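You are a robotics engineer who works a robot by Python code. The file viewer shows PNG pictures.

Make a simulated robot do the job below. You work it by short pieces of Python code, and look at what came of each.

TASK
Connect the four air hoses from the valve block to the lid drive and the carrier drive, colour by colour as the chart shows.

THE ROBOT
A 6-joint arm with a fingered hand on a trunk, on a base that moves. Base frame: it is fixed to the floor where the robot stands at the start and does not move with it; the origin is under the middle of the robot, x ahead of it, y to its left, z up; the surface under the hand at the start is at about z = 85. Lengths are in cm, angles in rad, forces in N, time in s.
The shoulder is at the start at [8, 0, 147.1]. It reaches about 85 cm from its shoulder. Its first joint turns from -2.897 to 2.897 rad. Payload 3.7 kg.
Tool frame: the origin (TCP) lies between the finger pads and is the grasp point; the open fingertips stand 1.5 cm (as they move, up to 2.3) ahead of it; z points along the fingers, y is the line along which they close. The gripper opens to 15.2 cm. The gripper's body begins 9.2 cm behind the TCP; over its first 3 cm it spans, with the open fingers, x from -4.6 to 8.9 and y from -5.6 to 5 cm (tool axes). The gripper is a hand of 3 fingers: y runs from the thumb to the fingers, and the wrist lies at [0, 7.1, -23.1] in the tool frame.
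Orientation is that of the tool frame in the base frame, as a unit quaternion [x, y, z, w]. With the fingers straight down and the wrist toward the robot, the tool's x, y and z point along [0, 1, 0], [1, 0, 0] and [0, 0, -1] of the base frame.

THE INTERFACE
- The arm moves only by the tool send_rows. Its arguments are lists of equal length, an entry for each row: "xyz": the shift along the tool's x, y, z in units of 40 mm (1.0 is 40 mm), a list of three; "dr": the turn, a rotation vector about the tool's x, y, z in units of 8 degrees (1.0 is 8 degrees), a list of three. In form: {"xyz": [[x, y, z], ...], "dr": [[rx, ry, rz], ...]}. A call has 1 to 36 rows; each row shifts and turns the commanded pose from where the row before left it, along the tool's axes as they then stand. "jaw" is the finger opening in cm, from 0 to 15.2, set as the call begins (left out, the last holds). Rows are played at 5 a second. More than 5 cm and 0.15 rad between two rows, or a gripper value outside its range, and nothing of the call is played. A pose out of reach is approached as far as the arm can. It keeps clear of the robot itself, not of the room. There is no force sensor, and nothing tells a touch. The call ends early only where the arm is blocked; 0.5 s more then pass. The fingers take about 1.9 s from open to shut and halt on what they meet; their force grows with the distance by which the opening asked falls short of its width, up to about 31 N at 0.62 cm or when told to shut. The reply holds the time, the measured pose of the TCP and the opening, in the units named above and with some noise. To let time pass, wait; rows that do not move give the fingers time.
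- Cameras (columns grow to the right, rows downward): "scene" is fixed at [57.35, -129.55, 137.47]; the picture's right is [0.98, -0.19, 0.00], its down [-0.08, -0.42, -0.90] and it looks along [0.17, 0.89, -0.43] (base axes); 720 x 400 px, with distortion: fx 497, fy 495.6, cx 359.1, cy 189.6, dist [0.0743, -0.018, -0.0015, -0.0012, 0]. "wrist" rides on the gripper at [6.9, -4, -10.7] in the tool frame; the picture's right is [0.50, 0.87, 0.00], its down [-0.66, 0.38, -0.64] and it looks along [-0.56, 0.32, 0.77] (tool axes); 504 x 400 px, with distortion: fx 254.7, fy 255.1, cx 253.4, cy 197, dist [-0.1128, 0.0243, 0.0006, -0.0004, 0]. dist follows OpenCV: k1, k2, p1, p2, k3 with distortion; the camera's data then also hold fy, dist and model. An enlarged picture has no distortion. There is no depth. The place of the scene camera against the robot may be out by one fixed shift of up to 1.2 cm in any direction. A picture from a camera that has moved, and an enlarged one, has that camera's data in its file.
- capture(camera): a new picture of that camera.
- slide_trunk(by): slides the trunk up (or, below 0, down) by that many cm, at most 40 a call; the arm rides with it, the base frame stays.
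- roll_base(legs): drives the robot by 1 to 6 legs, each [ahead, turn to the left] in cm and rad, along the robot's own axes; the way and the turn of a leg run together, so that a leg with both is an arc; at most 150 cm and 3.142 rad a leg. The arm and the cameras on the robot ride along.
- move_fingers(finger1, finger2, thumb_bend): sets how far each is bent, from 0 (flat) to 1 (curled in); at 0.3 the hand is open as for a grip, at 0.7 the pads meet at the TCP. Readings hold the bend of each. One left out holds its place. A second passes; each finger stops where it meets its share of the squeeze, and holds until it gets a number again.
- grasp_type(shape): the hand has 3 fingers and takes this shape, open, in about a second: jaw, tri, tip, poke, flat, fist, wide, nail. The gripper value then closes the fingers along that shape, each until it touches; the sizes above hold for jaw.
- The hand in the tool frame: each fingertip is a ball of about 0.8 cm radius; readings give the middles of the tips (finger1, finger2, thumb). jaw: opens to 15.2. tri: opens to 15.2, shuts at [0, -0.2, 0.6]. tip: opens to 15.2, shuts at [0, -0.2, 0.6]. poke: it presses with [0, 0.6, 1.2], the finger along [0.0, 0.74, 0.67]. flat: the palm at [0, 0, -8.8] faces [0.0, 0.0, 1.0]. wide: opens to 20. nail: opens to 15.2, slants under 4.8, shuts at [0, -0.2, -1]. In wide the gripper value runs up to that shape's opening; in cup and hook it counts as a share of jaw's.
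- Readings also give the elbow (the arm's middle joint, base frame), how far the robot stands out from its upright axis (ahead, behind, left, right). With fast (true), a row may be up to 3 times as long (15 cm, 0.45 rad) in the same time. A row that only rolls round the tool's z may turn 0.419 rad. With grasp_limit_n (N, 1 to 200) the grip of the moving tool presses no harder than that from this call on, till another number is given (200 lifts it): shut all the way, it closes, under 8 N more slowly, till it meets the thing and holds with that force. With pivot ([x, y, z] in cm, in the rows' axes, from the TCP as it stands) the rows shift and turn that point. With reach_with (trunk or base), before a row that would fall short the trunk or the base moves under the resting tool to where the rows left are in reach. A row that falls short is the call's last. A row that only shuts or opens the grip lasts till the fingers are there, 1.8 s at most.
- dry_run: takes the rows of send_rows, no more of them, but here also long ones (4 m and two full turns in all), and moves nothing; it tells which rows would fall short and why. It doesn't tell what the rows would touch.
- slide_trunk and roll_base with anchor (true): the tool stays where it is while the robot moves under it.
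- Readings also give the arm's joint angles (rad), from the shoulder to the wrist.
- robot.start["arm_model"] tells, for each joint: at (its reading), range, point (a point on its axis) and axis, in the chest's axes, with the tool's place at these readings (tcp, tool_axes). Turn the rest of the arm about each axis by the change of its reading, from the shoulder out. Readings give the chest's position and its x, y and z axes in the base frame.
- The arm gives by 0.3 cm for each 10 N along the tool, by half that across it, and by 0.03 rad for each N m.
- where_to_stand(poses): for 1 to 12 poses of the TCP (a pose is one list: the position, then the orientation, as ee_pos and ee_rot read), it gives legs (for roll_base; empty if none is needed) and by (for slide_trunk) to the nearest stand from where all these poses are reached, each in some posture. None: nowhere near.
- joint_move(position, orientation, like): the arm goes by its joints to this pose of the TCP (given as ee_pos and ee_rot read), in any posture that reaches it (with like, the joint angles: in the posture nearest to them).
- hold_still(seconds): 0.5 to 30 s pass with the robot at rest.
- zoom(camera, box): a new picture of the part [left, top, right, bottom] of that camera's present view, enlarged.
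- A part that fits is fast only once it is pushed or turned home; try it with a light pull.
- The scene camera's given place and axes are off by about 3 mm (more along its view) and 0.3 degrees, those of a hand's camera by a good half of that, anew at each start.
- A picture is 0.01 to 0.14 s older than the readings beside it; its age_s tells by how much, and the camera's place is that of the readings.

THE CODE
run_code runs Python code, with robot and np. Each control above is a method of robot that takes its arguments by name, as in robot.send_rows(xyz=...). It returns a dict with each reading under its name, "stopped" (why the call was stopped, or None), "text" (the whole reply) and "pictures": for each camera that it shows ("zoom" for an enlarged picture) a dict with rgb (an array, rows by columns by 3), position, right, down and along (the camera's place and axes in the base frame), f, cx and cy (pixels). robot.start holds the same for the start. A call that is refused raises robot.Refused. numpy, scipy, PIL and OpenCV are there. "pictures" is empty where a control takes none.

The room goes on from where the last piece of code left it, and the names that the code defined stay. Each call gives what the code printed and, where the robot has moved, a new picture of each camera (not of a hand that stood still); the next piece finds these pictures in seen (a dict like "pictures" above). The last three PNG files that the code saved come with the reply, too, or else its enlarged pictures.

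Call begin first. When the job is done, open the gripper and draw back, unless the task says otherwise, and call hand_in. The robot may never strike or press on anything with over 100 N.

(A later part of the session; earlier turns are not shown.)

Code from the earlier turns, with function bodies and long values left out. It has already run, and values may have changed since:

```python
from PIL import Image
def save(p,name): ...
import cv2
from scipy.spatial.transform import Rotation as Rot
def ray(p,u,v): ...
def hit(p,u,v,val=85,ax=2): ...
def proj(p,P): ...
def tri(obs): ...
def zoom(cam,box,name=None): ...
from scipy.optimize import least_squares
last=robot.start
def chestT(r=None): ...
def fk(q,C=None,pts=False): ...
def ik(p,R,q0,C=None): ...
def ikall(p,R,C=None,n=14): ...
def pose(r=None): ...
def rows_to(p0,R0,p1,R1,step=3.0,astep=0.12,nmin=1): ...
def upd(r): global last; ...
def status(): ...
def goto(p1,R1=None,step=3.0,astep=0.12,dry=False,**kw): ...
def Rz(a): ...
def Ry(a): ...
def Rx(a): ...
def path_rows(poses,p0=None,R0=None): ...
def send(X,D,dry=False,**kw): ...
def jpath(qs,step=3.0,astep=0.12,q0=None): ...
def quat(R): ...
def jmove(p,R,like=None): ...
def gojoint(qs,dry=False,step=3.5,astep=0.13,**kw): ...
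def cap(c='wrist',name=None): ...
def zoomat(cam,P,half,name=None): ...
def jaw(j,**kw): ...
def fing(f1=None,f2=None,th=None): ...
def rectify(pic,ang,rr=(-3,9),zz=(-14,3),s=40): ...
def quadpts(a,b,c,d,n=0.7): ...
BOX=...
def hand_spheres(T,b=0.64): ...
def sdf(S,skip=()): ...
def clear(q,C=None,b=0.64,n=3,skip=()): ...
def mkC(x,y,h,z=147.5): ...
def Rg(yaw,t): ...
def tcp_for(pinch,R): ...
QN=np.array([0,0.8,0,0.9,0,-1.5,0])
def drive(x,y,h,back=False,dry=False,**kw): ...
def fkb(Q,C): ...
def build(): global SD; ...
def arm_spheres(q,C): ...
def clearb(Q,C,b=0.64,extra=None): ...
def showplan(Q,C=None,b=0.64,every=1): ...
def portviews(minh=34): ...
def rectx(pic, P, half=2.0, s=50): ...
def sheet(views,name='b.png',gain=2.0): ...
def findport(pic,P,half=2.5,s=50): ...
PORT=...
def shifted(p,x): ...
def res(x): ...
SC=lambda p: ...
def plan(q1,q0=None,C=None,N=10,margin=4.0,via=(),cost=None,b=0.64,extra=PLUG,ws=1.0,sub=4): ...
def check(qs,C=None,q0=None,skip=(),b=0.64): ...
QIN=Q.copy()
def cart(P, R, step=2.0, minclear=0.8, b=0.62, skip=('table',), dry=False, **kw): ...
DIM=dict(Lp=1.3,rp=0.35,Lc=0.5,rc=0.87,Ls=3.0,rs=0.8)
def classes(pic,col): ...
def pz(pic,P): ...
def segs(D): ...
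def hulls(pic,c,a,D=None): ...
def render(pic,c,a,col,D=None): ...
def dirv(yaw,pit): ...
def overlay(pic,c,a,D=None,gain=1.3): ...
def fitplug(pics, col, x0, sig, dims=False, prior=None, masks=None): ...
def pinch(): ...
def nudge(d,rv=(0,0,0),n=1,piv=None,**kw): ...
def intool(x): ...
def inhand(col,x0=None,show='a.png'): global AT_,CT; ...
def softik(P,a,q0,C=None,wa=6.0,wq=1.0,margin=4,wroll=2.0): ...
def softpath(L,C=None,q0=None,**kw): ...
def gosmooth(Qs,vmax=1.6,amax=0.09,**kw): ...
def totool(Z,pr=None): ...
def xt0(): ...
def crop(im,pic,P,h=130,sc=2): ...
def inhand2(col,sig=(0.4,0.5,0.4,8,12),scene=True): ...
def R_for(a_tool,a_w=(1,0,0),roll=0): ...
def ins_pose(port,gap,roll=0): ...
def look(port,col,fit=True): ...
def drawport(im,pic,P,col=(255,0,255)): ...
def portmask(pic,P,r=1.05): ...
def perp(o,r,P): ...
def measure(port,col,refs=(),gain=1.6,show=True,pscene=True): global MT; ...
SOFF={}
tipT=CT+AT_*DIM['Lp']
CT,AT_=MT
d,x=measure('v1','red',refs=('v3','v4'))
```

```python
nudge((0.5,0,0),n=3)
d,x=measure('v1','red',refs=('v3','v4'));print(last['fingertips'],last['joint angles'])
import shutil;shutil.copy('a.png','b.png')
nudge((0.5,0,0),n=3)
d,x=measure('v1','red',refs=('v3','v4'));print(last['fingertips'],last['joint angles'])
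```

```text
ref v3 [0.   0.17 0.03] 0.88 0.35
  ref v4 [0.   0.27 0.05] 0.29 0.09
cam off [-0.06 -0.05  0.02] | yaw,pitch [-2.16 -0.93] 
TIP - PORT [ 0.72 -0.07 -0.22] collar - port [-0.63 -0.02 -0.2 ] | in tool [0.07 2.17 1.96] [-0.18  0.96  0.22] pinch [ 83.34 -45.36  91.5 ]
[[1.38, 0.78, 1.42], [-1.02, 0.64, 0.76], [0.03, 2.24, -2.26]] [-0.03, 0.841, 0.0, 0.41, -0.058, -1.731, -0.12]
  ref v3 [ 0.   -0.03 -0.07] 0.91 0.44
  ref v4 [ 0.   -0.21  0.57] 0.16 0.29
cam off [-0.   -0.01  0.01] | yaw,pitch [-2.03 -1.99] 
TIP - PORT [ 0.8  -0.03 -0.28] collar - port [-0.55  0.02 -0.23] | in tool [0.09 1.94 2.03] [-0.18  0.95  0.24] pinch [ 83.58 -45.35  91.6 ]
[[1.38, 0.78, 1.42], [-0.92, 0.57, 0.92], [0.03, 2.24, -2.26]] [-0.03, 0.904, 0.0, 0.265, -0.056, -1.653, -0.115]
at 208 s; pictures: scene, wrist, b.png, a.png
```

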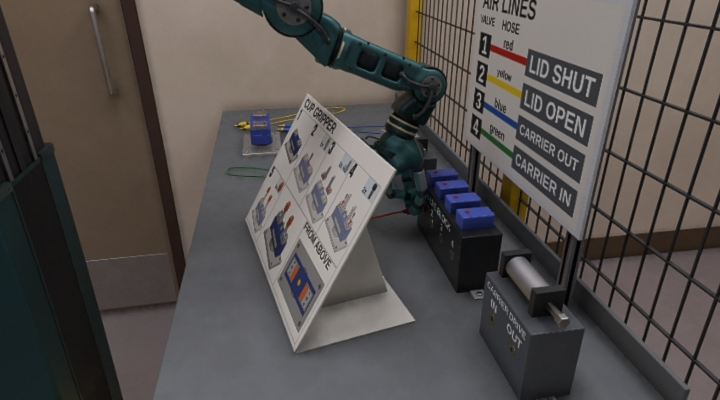

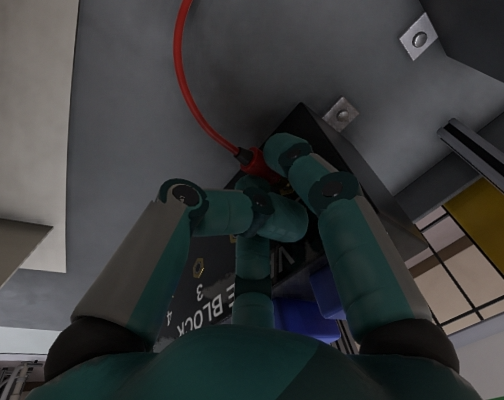

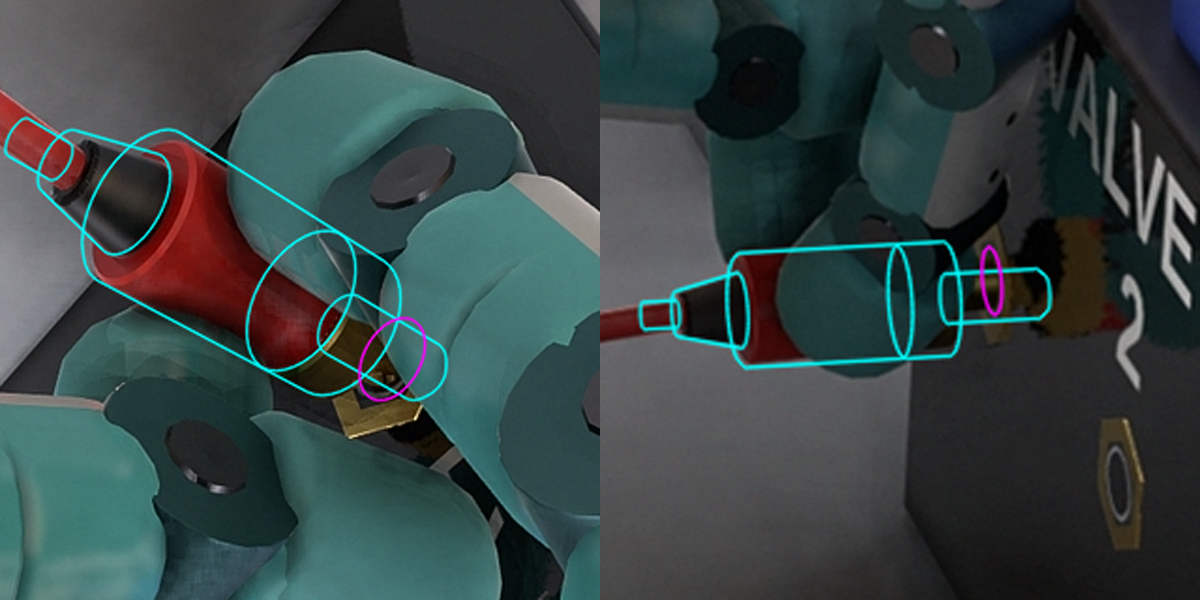

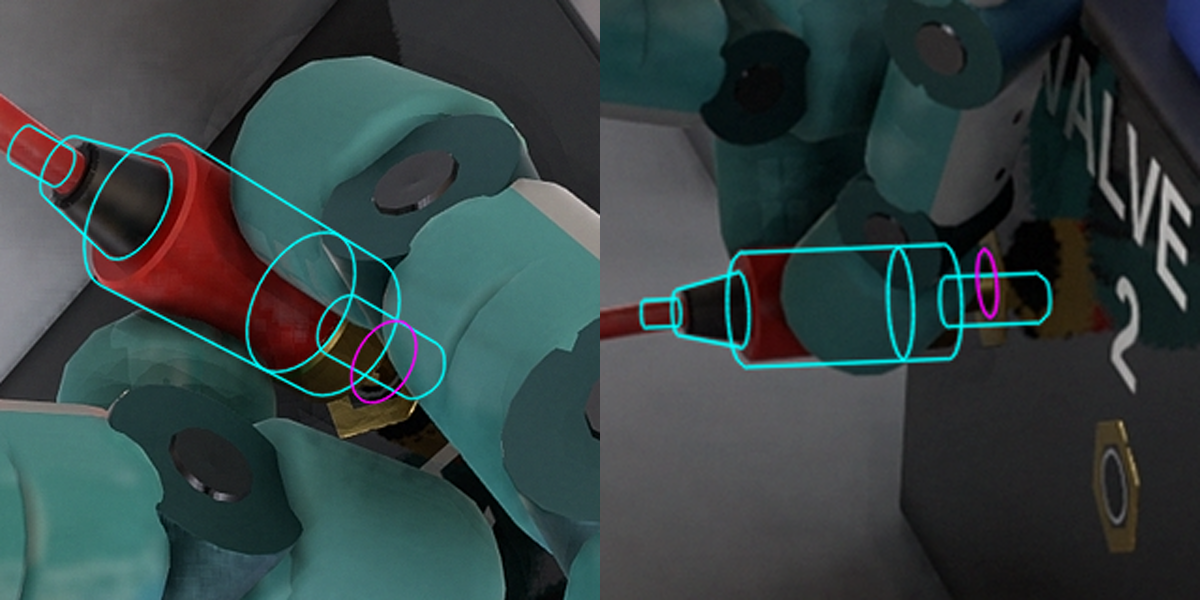

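```python
print(last['text'])
Z=zoom('scene',[365,130,465,230]);im=np.clip(Z['rgb']*1.8,0,255).astype(np.uint8);Image.fromarray(im[:,150:570]).resize((1050,1000),Image.BICUBIC).save('a.png')
Z2=zoom('wrist',[220,100,440,330]);im=np.clip(Z2['rgb']*1.8,0,255).astype(np.uint8);Image.fromarray(im).resize((1008,792),Image.BICUBIC).save('b.png')
p,R_=pose();print([p+R_@np.array(f) for f in last['fingertips']],R_[:,2])
```

```text
t: 207.9
ee_pos: [82.57, -45.5, 91.99]
ee_rot: [0.65, 0.753, 0.081, 0.069]
opening: 2.56
shape: fingers
bend: [0.62, 0.67, 0.91]
fingertips: [[1.38, 0.78, 1.42], [-0.92, 0.57, 0.92], [0.03, 2.24, -2.26]]
joint angles: [-0.03, 0.904, 0.0, 0.265, -0.056, -1.653, -0.115]
elbow: [61.93, -45.69, 129.57]
joints allow a turn about the tool's z of: [0.0, -0.349]
trunk travel left (down, up): [-83.8, 0.2]
robot x, y, heading: [25.38, -46.49, -0.01]
stands out: [64.6, 26.8, 30.4, 30.4]
chest position: [24.73, -46.21, 147.78]
chest axes: [[1.0, -0.0069, 0.001], [0.0069, 1.0, 0.0001], [-0.001, -0.0001, 1.0]]
[array([ 83.42, -43.98,  90.77]), array([ 83.45, -46.3 ,  91.21]), array([ 84.26, -45.22,  94.67])] [ 0.21  0.03 -0.98]
at 208 s; pictures: a.png, b.png
```

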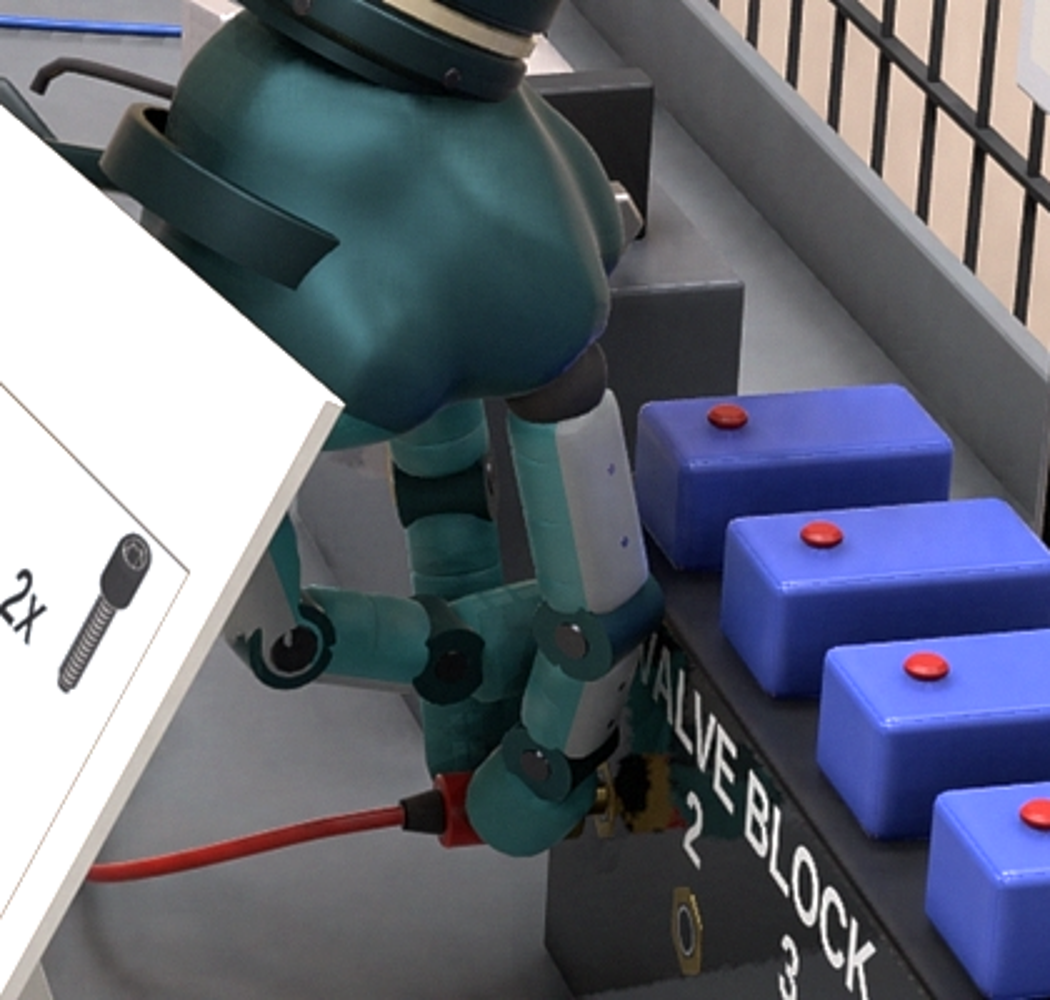

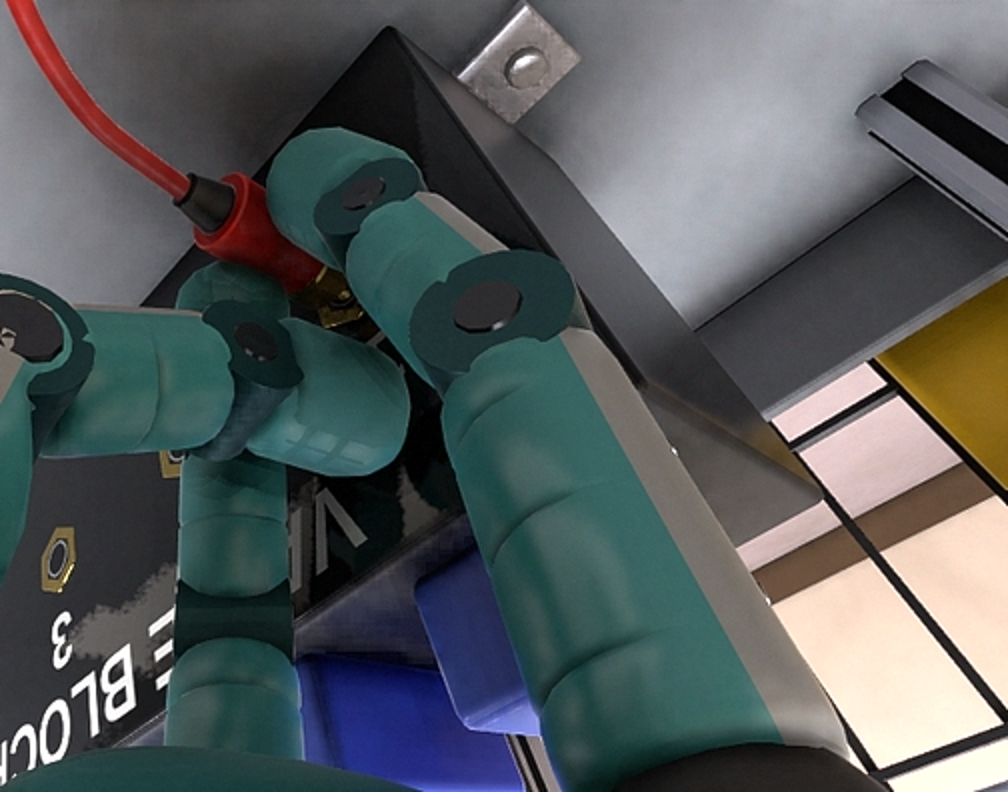

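```python
def portpic(port,name='a.png',gain=1.8):
    P=np.array(PORT[port]);Z=SC(zoomat('scene',P-[1.5,0,0],33))
    if port in SOFF:Z['position']=Z['position']-SOFF[port]
    im=np.ascontiguousarray(np.clip(Z['rgb']*gain,0,255).astype(np.uint8));im=crop(im,Z,P-[1.5,0,0],130,1);im=cv2.resize(im,None,fx=3,fy=3,interpolation=cv2.INTER_CUBIC)
    u0,v0=pz(Z,P-[1.5,0,0]).astype(int);u0=np.clip(u0,130,720-130)-130;v0=np.clip(v0,130,Z['rgb'].shape[0]-130)-130
    # ticks: where the near rim of the sleeve's rear stands for gaps of 0, 0.25 ... 1 cm
    for g in (0,0.25,0.5,0.75,1.0):
        u,v=(pz(Z,P+[-g-DIM['Ls'],0.74,0.15])-[u0,v0]+0.5)*3;cv2.line(im,(int(u),int(v)+95),(int(u),int(v)+(130 if g==0 else 115)),(0,255,255),1)
    if name:Image.fromarray(im).save(name)
    return im,Z
i0,_=portpic('v1')
nudge((-0.45,0,0),n=2);print(pinch(),last['joint angles']);i1,_=portpic('v1')
fing(0.63,0.63,None);i2,_=portpic('v1')
Image.fromarray(np.hstack([i[200:600,100:650] for i in (i0,i1,i2)])).save('a.png')
```

```text
[ 83.56 -45.32  91.57] [-0.031, 0.853, 0.0, 0.382, -0.058, -1.714, -0.117]
[0.61, 0.63, 0.91] [[2.1, 1.2, 0.83], [-1.76, 0.97, 0.78], [0.03, 2.24, -2.26]] 2.21
at 210 s; pictures: scene, wrist, a.png
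```

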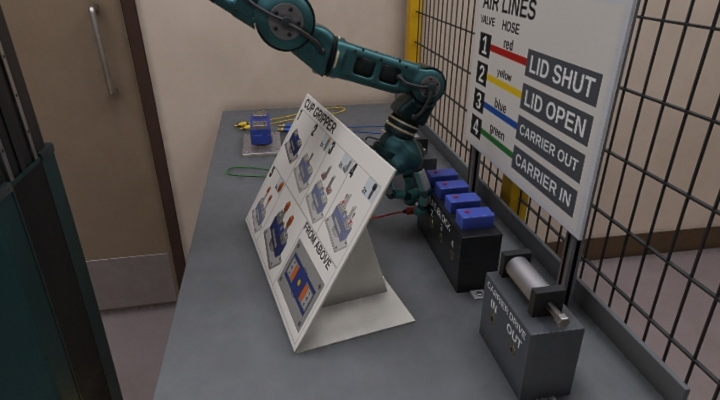

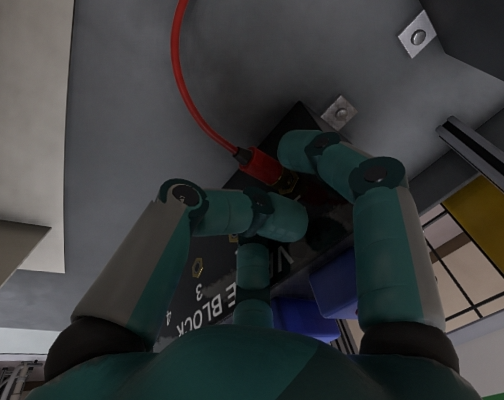

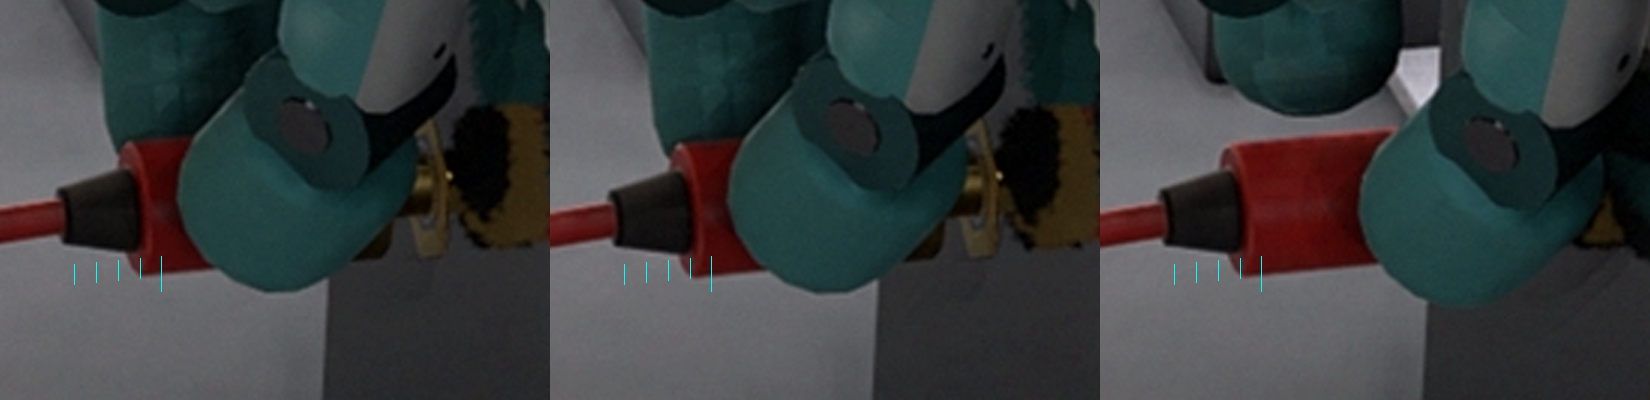

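```python
nudge((-1.2,0.2,0.3),n=3);print(pinch(),last['joint angles'])
fing(0.6,0.6,1.0)
i0,Zs=portpic('v1');Zw=zoomat('wrist',np.array(PORT['v1'])-[1.5,0,0],55);Image.fromarray(np.clip(Zw['rgb']*1.8,0,255).astype(np.uint8)).resize((1008,792),Image.BICUBIC).save('b.png')
for t in (15,18,21):
  for x_ in (82.4,83.3):
    R=Rg(0,t);q,e=ik(tcp_for((x_,-45.1,90.8),R),R,QN);print(t,x_,q,round(e,2),clear(q,None,0.645,3))
```

```text
[ 82.53 -45.05  91.86] [-0.033, 0.728, 0.0, 0.658, -0.058, -1.859, -0.124]
[0.6, 0.6, 1.0] [[2.33, 1.33, 0.57], [-2.4, 1.46, 0.57], [0.11, 2.96, -3.94]] 3.83
15 82.4 [-0.03  0.68  0.    0.7   0.01 -1.82  0.03] 0.0 [('hand-valve', 1.7), ('arm-sign', 2.4), ('hand-valves', 3.1)]
15 83.3 [-0.03  0.75  0.    0.58  0.01 -1.76  0.03] 0.0 [('hand-valve', 0.8), ('hand-valves', 2.2), ('arm-sign', 3.5)]
18 82.4 [-0.03  0.61  0.    0.83  0.01 -1.83  0.03] 0.0 [('arm-sign', 1.3), ('hand-valve', 1.9), ('hand-valves', 3.3)]
18 83.3 [-0.03  0.66  0.    0.74  0.01 -1.79  0.03] 0.0 [('hand-valve', 1.0), ('arm-sign', 2.0), ('hand-valves', 2.5)]
21 82.4 [-0.03  0.55  0.    0.94  0.01 -1.83  0.03] 0.0 [('arm-sign', 0.5), ('hand-valve', 2.0), ('hand-valves', 3.4)]
21 83.3 [-0.03  0.6   0.    0.86  0.01 -1.79  0.03] 0.0 [('arm-sign', 1.0), ('hand-valve', 1.1), ('hand-valves', 2.6)]
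at 212 s; pictures: scene, wrist, a.png, b.png
```

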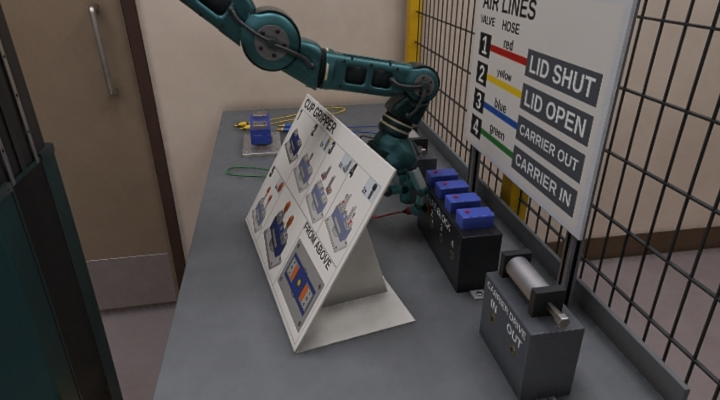

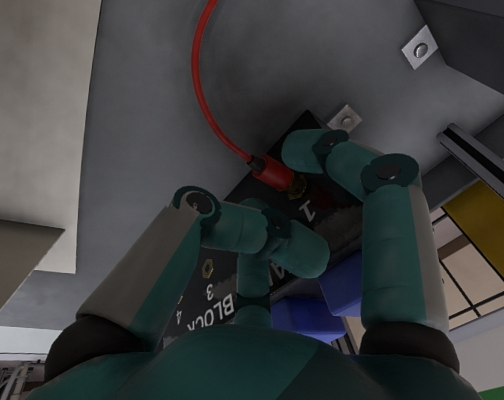

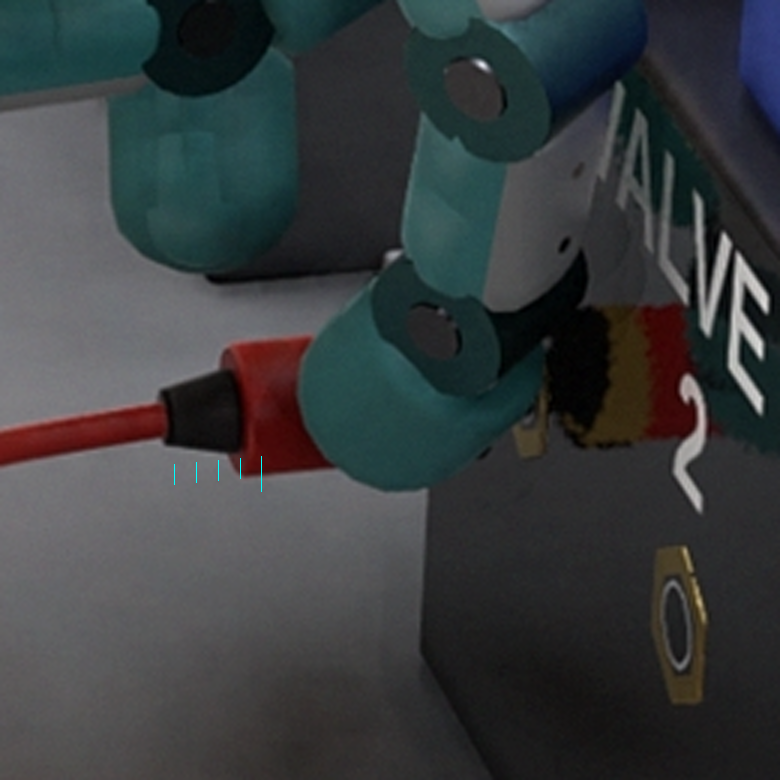

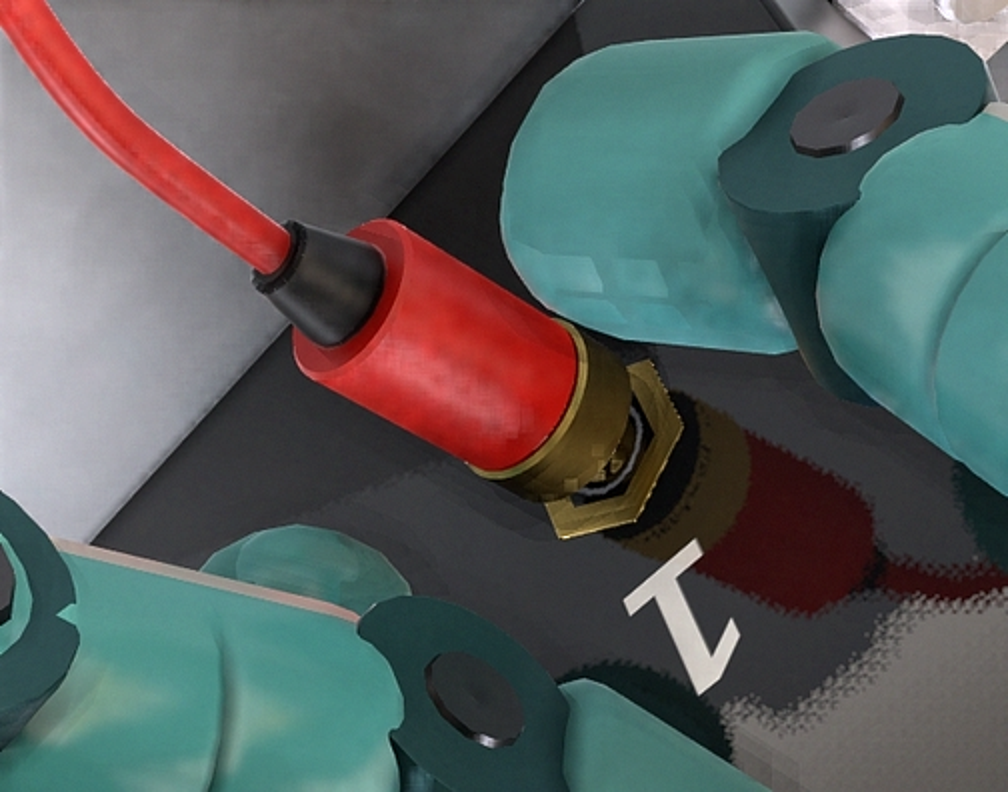

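```python
def settle(P,R,tol=0.07,n=3,**kw):
    for i in range(n):
        p,R0=pose();d=np.array(P)-pinch();rv=np.degrees(Rot.from_matrix(R@R0.T).as_rotvec())
        if np.linalg.norm(d)<tol and np.linalg.norm(rv)<0.7:break
        nudge(d*0.8,rv*0.7)
    print('  settled',pinch())
R=Rg(0,12)
cart((81.2,-45.1,91.9),R,step=0.7,b=0.6)
cart((81.2,-45.1,90.7),R,step=0.5,b=0.6);settle((81.2,-45.1,90.7),R,0.12)
fing(0.665,0.665,None)
i0,Zs=portpic('v1');Zw=zoomat('wrist',np.array(PORT['v1'])-[2.5,0,0],55);Image.fromarray(np.clip(Zw['rgb']*1.8,0,255).astype(np.uint8)).save('b.png')
```

```text
cart: worst ('hand-valve', 1.7) ikerr 0.0 q [-0.03  0.67  0.    0.77  0.01 -1.93  0.03]
  pinch [ 81.19 -45.06  91.99] ang err [ 0.08 -0.22  0.01]
cart: worst ('arm-sign', 2.5) ikerr 0.0 q [-0.03  0.69  0.    0.68  0.01 -1.86  0.03]
  pinch [ 81.17 -45.12  90.7 ] ang err [0.08 0.26 0.01]
  settled [ 81.17 -45.12  90.7 ]
[0.66, 0.66, 1.0] [[1.38, 0.84, 0.56], [-1.42, 0.81, 0.64], [0.11, 2.96, -3.94]] 3.75
at 215 s; pictures: scene, wrist, a.png, b.png
```

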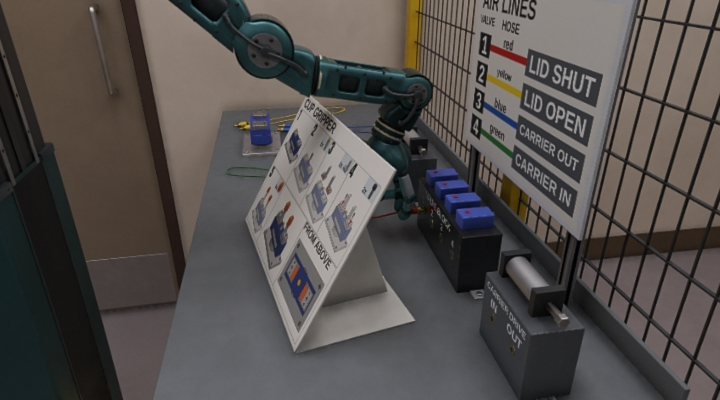

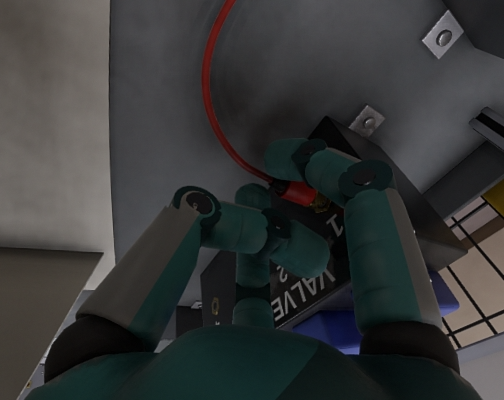

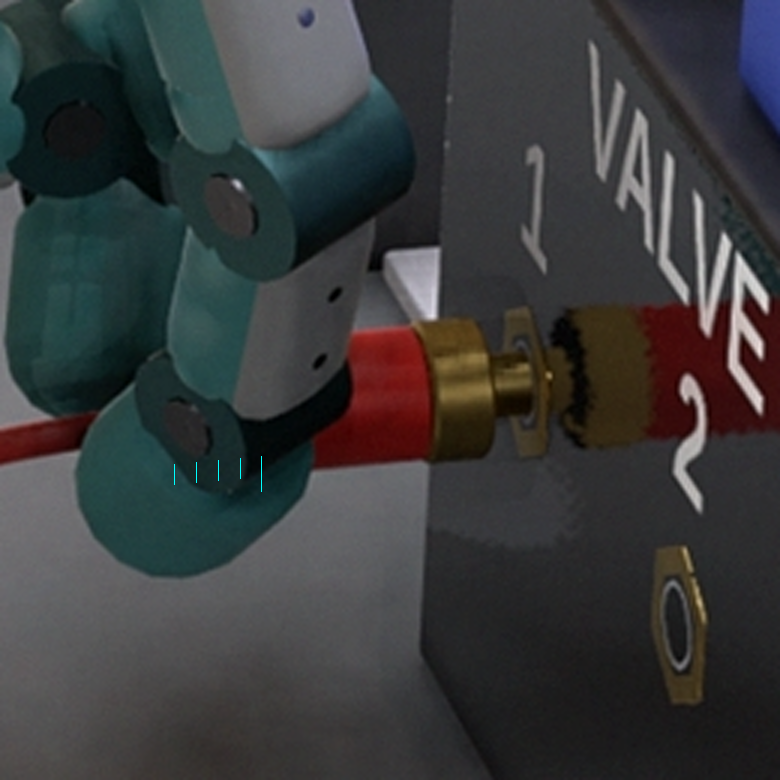

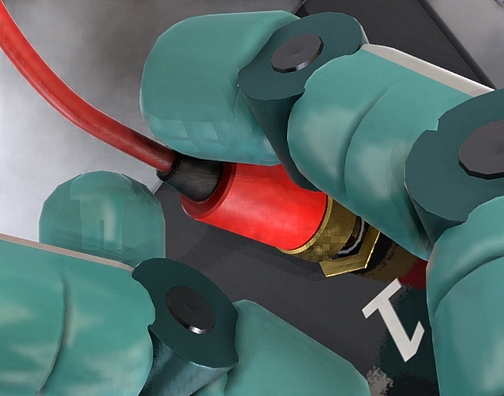

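```python
fing(0.68,0.68,None)
ims=[]
for i in range(4):
    nudge((0.3,0,0),n=2);print(pinch(),last['fingertips'][:2],last['joint angles'][3]);ims.append(portpic('v1',None)[0][220:600,150:650])
Image.fromarray(np.vstack([np.hstack(ims[:2]),np.hstack(ims[2:])])).save('a.png')
```

```text
[0.68, 0.68, 1.0] [[1.06, 0.64, 0.6], [-1.06, 0.64, 0.61], [0.11, 2.96, -3.94]] 3.76
[ 81.39 -45.14  90.57] [[1.01, 0.61, 0.59], [-1.06, 0.64, 0.61]] 0.665
[ 81.8  -45.04  90.68] [[1.01, 0.61, 0.59], [-1.06, 0.64, 0.61]] 0.618
[ 81.96 -45.2   90.46] [[1.15, 0.61, 0.66], [-1.02, 0.61, 0.63]] 0.576
[ 82.13 -45.19  90.66] [[1.03, 0.58, 0.31], [-1.12, 0.64, 0.56]] 0.525
at 219 s; pictures: scene, wrist, a.png
```

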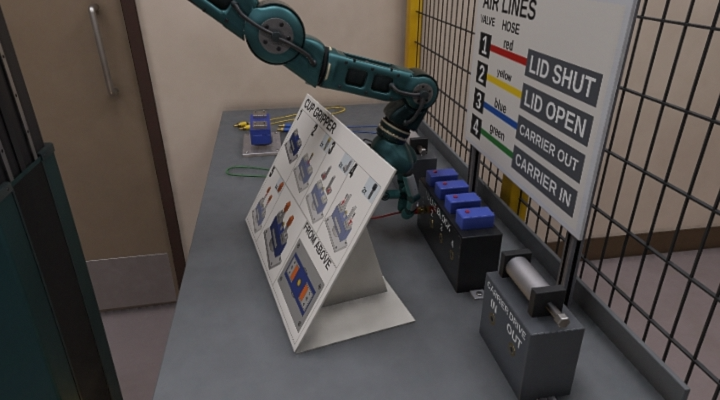

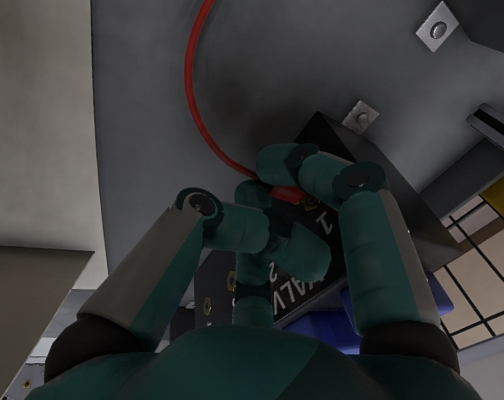

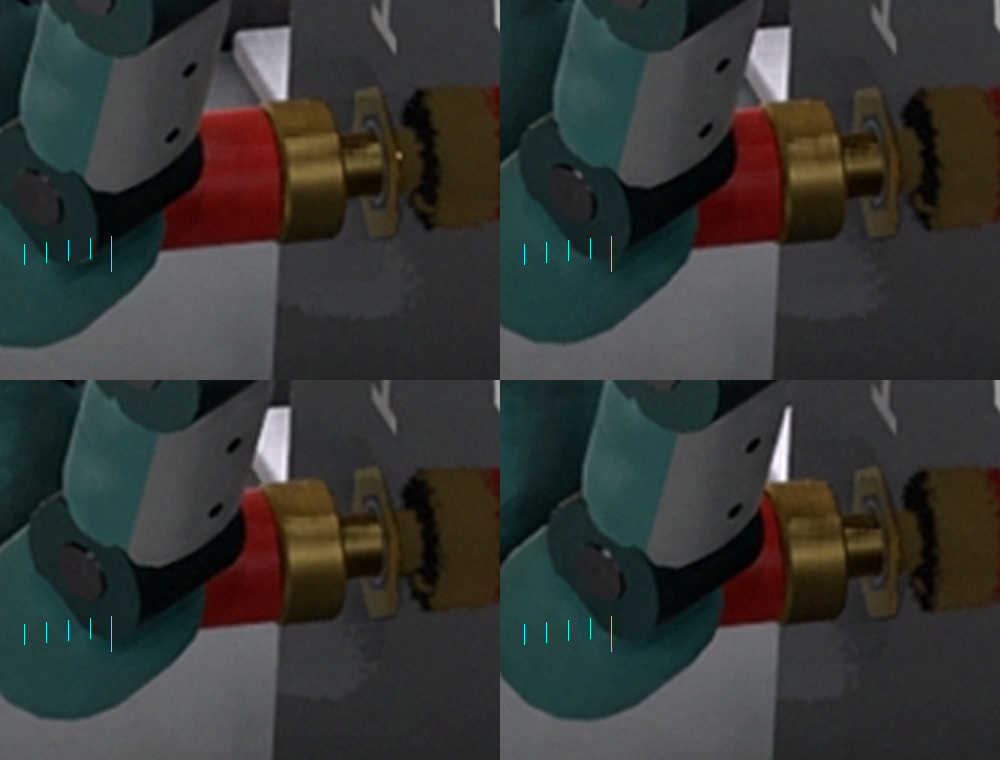

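```python
ims=ims[-1:]
for i in range(3):
    nudge((0.25,0,0),n=2);print(pinch(),last['fingertips'][:2],last['joint angles'][3],np.degrees(np.arcsin(pose()[1][0,2])));ims.append(portpic('v1',None)[0][220:600,150:650])
Image.fromarray(np.vstack([np.hstack(ims[:2]),np.hstack(ims[2:])])).save('a.png')
```

```text
[ 82.19 -45.15  90.52] [[0.99, 0.61, 0.57], [-1.03, 0.64, 0.54]] 0.468 11.8483978036512
[ 82.23 -45.15  90.49] [[1.18, 0.64, 0.7], [-1.03, 0.59, 0.7]] 0.391 11.687315199737018
[ 82.38 -45.25  90.45] [[1.12, 0.6, 0.49], [-0.97, 0.64, 0.45]] 0.208 11.36482536151812
at 222 s; pictures: scene, wrist, a.png
```

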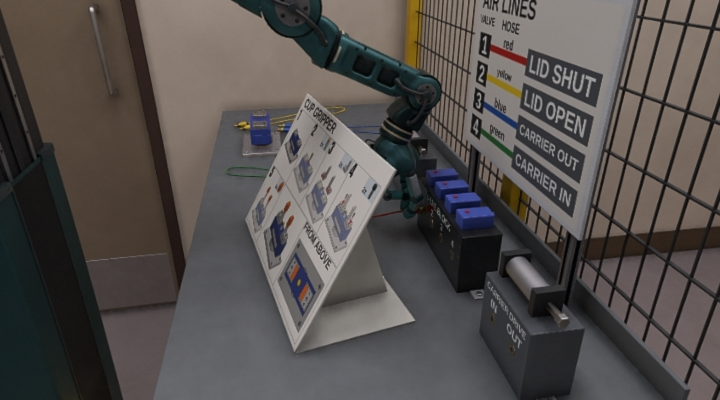

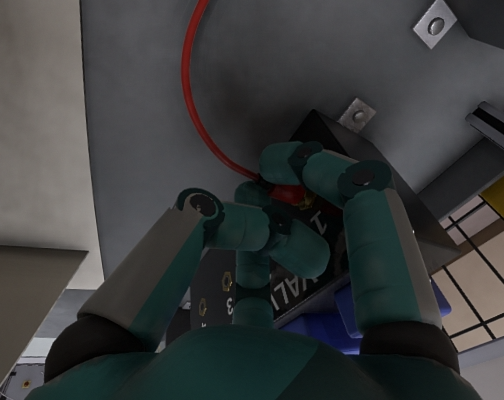

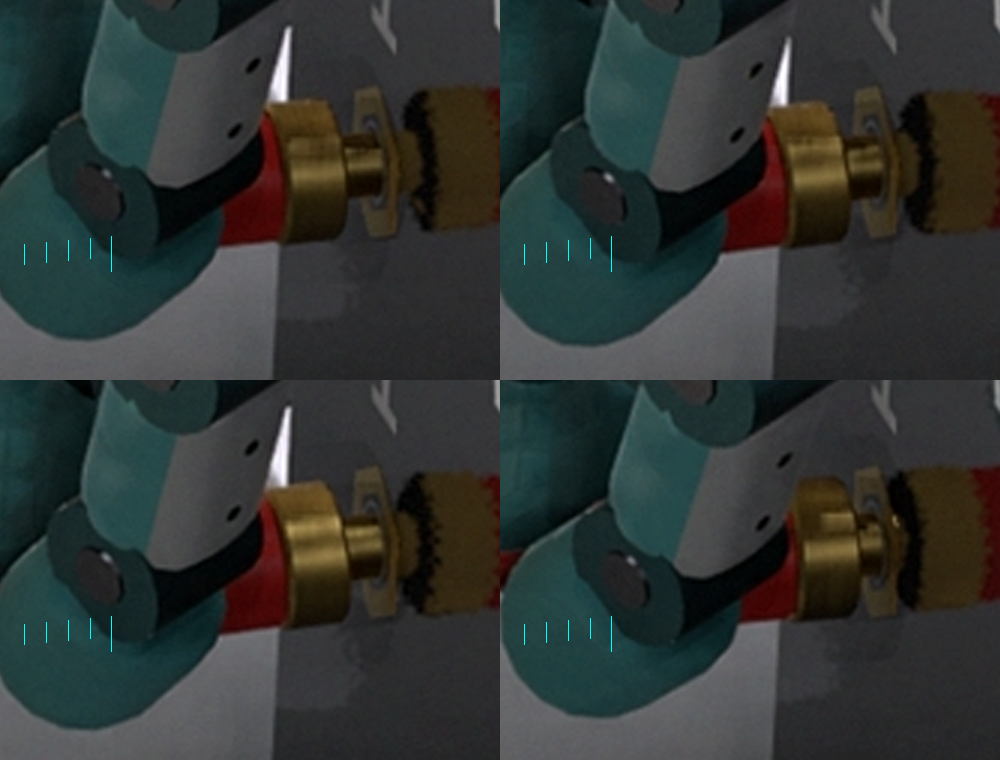

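```python
nudge((-1.3,0,0),rv=(0,-3,0),n=4);print(pinch(),last['joint angles'],np.degrees(np.arcsin(pose()[1][0,2])))
ims=[portpic('v1',None)[0][220:600,150:650]]
```

```text
[ 81.73 -45.14  90.37] [-0.033, 0.646, 0.0, 0.763, 0.01, -1.845, 0.028] 15.033991510466189
at 224 s; pictures: scene, wrist, 381_zoom.png
```

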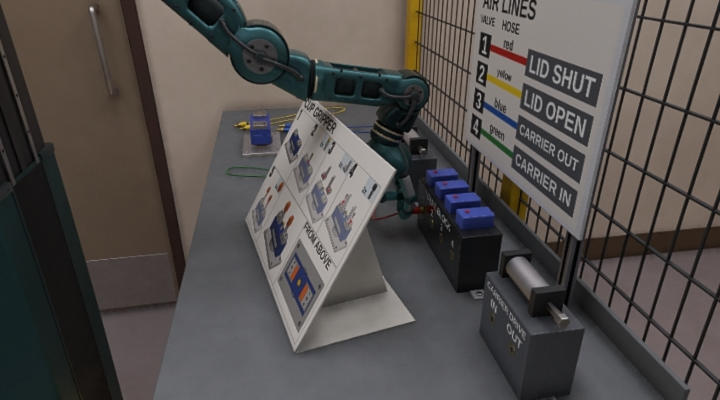

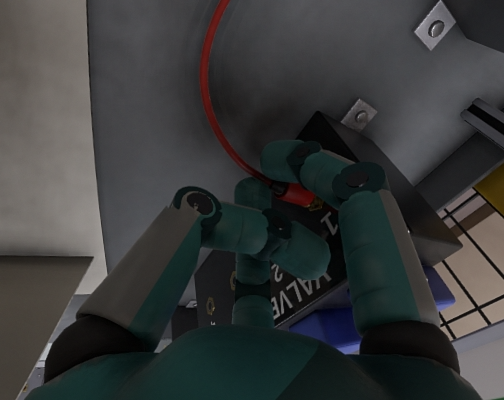

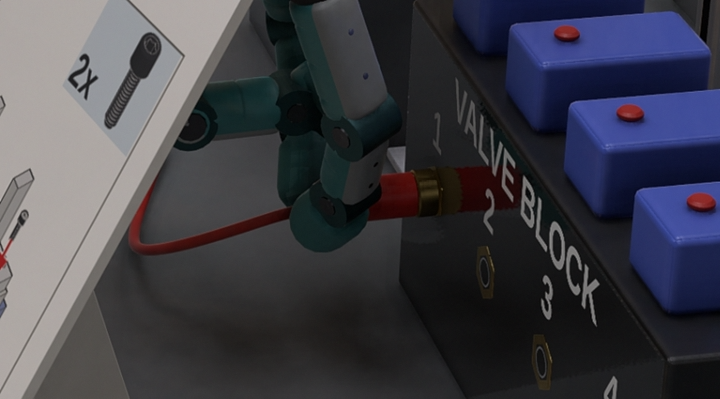

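```python
i0,Zs=portpic('v1');Zw=zoomat('wrist',np.array(PORT['v1'])-[1.5,0,0],40);Image.fromarray(np.clip(Zw['rgb']*1.8,0,255).astype(np.uint8)).save('b.png')
```

```text
at 224 s; pictures: a.png, b.png
```

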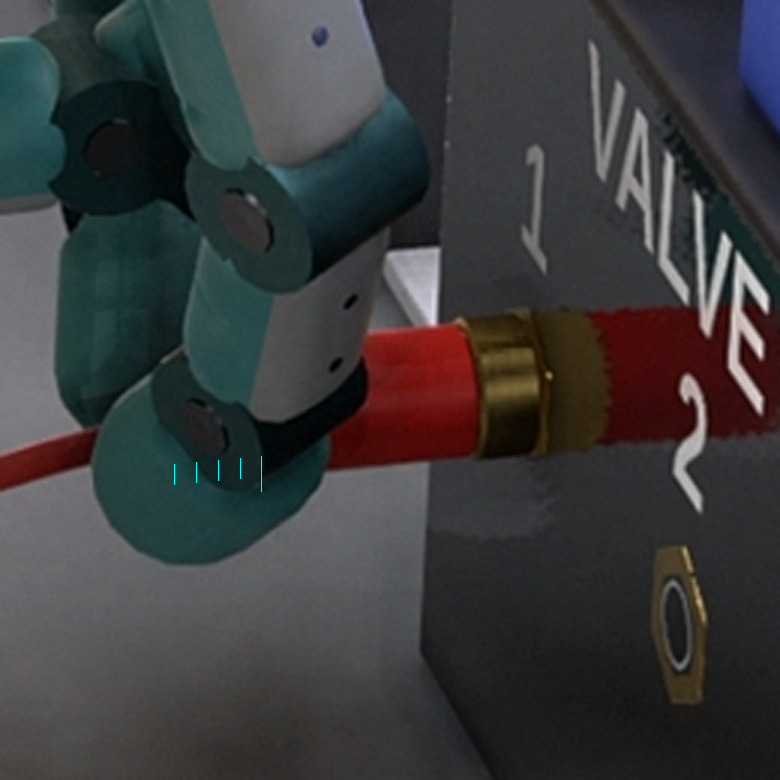

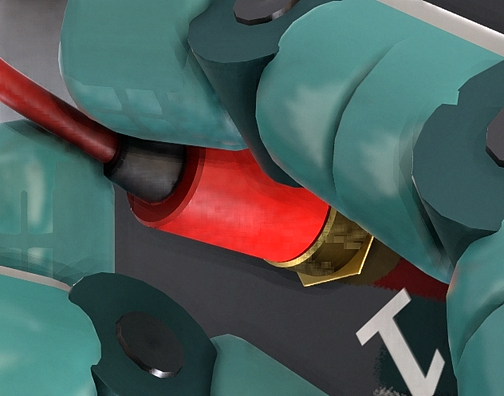

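```python
nudge((1.15,0.03,0.3),n=4);print(pinch(),last['joint angles'][3]);ims=[portpic('v1',None)[0][220:600,150:650]]
nudge((-0.7,0,0),n=2);fing(0.62,0.62,0.9)
nudge((0.85,0,0),n=2,grasp_limit_n=6);print(pinch())
fing(0.68,0.68,None);print(pinch());ims.append(portpic('v1',None)[0][220:600,150:650])
nudge((-0.5,0,0),n=3);upd(robot.hold_still(seconds=0.5));print(pinch(),last['fingertips']);ims.append(portpic('v1',None)[0][220:600,150:650])
fing(0.61,0.61,None);nudge((-1.3,0,1.0),n=3,grasp_limit_n=200);print(pinch());ims.append(portpic('v1',None)[0][220:600,150:650])
Image.fromarray(np.vstack([np.hstack(ims[:2]),np.hstack(ims[2:])])).save('a.png')
```

```text
[ 82.61 -45.17  90.77] 0.651
[0.62, 0.62, 0.9] [[2.12, 1.22, 0.67], [-2.01, 1.24, 0.58], [0.01, 2.19, -2.28]] 2.24
[ 83.14 -45.14  90.83]
[0.65, 0.65, 0.91] [[1.51, 0.86, 0.64], [-1.4, 0.89, 0.66], [0.01, 2.19, -2.28]] 2.08
[ 83.1  -45.11  90.82]
[ 82.56 -45.06  90.74] [[1.01, 0.63, 0.78], [-1.31, 0.71, 0.63], [-0.02, 2.18, -2.48]]
[0.65, 0.63, 0.9] [[1.58, 0.9, 0.56], [-1.81, 1.02, 0.66], [0.05, 2.24, -2.31]] 2.07
[ 81.37 -45.14  91.75]
at 233 s; pictures: scene, wrist, a.png
```

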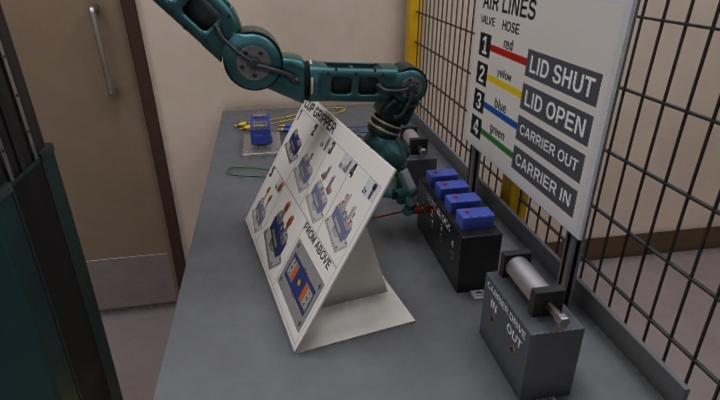

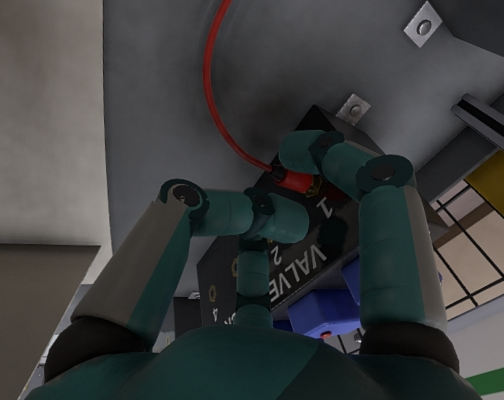

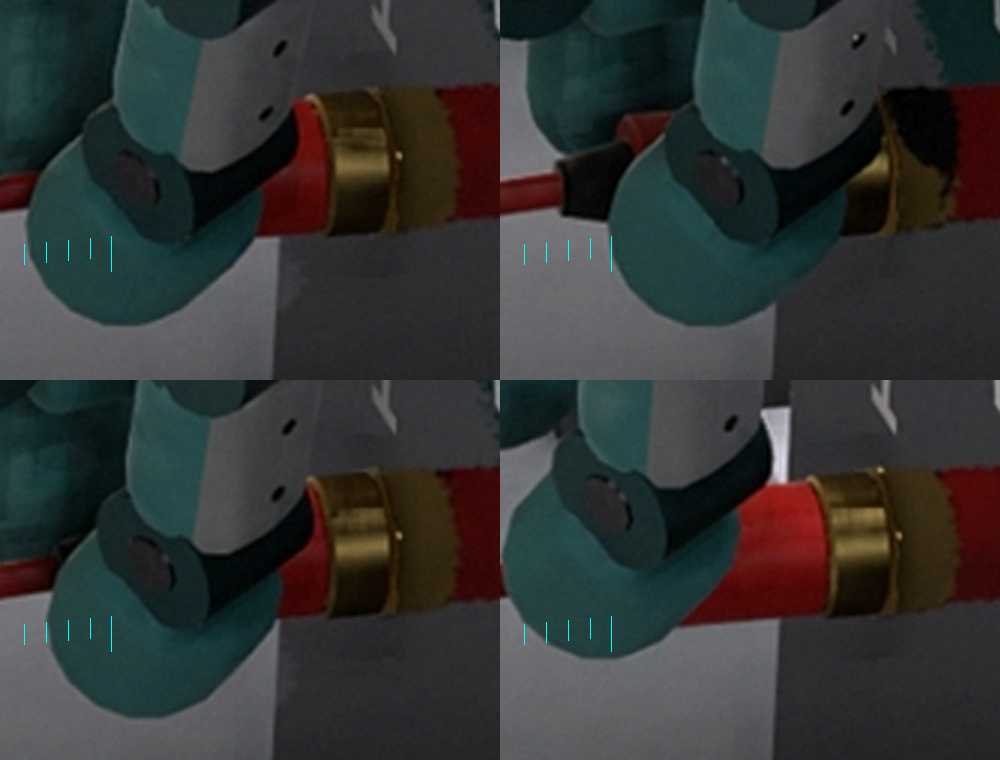

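```python
fing(0.63,0.63,1.0)
def addplug(k):
    P=PORT[k];BOX['plug'+k]=((81.3,85.5),(P[1]-0.8,P[1]+0.8),(85,91.4));build()
R=Rg(0,17);qa,e=ik(tcp_for((81.0,-44,93.5),R),R,last['joint angles']);print(qa,e,clear(qa))
gosmooth([qa],vmax=1.0);addplug('v1')
R=Rg(100,22);q1,e=ik(tcp_for((58,-14,103),R),R,[-0.9,0.3,0,1.8,-0.3,-1.9,-1.2]);print(q1,e,clear(q1))
Q=plan(q1,via=[QIN[6],QIN[3]],margin=4,N=14,extra=None);showplan(Q,every=2);m=check(Q[1:])
```

```text
[0.63, 0.63, 1.0] [[1.93, 1.07, 0.65], [-1.96, 1.07, 0.57], [-0.02, 2.85, -3.95]] 3.81
[-0.06  0.55  0.    1.06  0.02 -2.01  0.06] 0.06713012178858165 [('arm-sign', 1.9), ('hand-valve', 3.2), ('hand-valves', 4.4)]
5 rows
p [ 79.9  -43.93  93.67] z [ 0.29  0.   -0.96] x [-0.01  1.    0.  ] open 3.81 q [-0.06  0.55  0.    1.06  0.02 -2.01  0.05] base [25.38, -46.49, -0.01] chest z 147.67
[-0.82  0.21  0.    1.83 -0.25 -2.01 -1.08] 5.142894939249327 [('hand-lever', 5.5), ('hand-sign', 5.9), ('hand-wbox', 7.2)]
[-0.06  0.55  0.    1.06  0.02 -2.01  0.05] [ 80.  -44.   93.8] [ 0.29  0.   -0.96] [('hand-plugv1', 1.3), ('arm-sign', 1.9)]
[-0.21  0.51  0.    1.24  0.08 -2.01 -0.12] [ 80.4 -33.6  96.8] [ 0.37  0.23 -0.9 ] [('arm-sign', 2.9), ('hand-lid', 3.5)]
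[-0.32  0.48  0.    1.36  0.05 -2.   -0.27] [ 79.7 -27.3  99.4] [ 0.39  0.36 -0.85] [('arm-sign', 3.9), ('hand-sign', 4.1)]
[-0.42  0.45  0.    1.46  0.01 -1.97 -0.42] [ 78.  -22.4 101. ] [ 0.38  0.46 -0.8 ] [('hand-sign', 4.3), ('arm-sign', 4.7)]
[-0.52  0.42  0.    1.55 -0.04 -1.95 -0.56] [ 75.3 -18.  102.4] [ 0.34  0.54 -0.77] [('hand-sign', 3.9), ('arm-sign', 5.4)]
[-0.61  0.37  0.    1.63 -0.09 -1.95 -0.71] [ 71.1 -15.3 102.4] [ 0.25  0.58 -0.77] [('hand-sign', 3.9), ('hand-lever', 5.3)]
[-0.7   0.3   0.    1.71 -0.16 -1.97 -0.86] [ 66.3 -14.4 101.5] [ 0.15  0.57 -0.81] [('hand-sign', 4.3), ('hand-lever', 4.7)]
[-0.78  0.24  0.    1.79 -0.22 -2.   -1.  ] [ 61.5 -14.4 100.6] [ 0.05  0.53 -0.84] [('hand-lever', 4.7), ('hand-sign', 5.5)]
min clear [('hand-plugv1', 1.5), ('arm-sign', 2.0), ('hand-valve', 2.8), ('hand-lid', 2.9), ('hand-lidc', 3.8)]
at 235 s; pictures: scene, wrist
```

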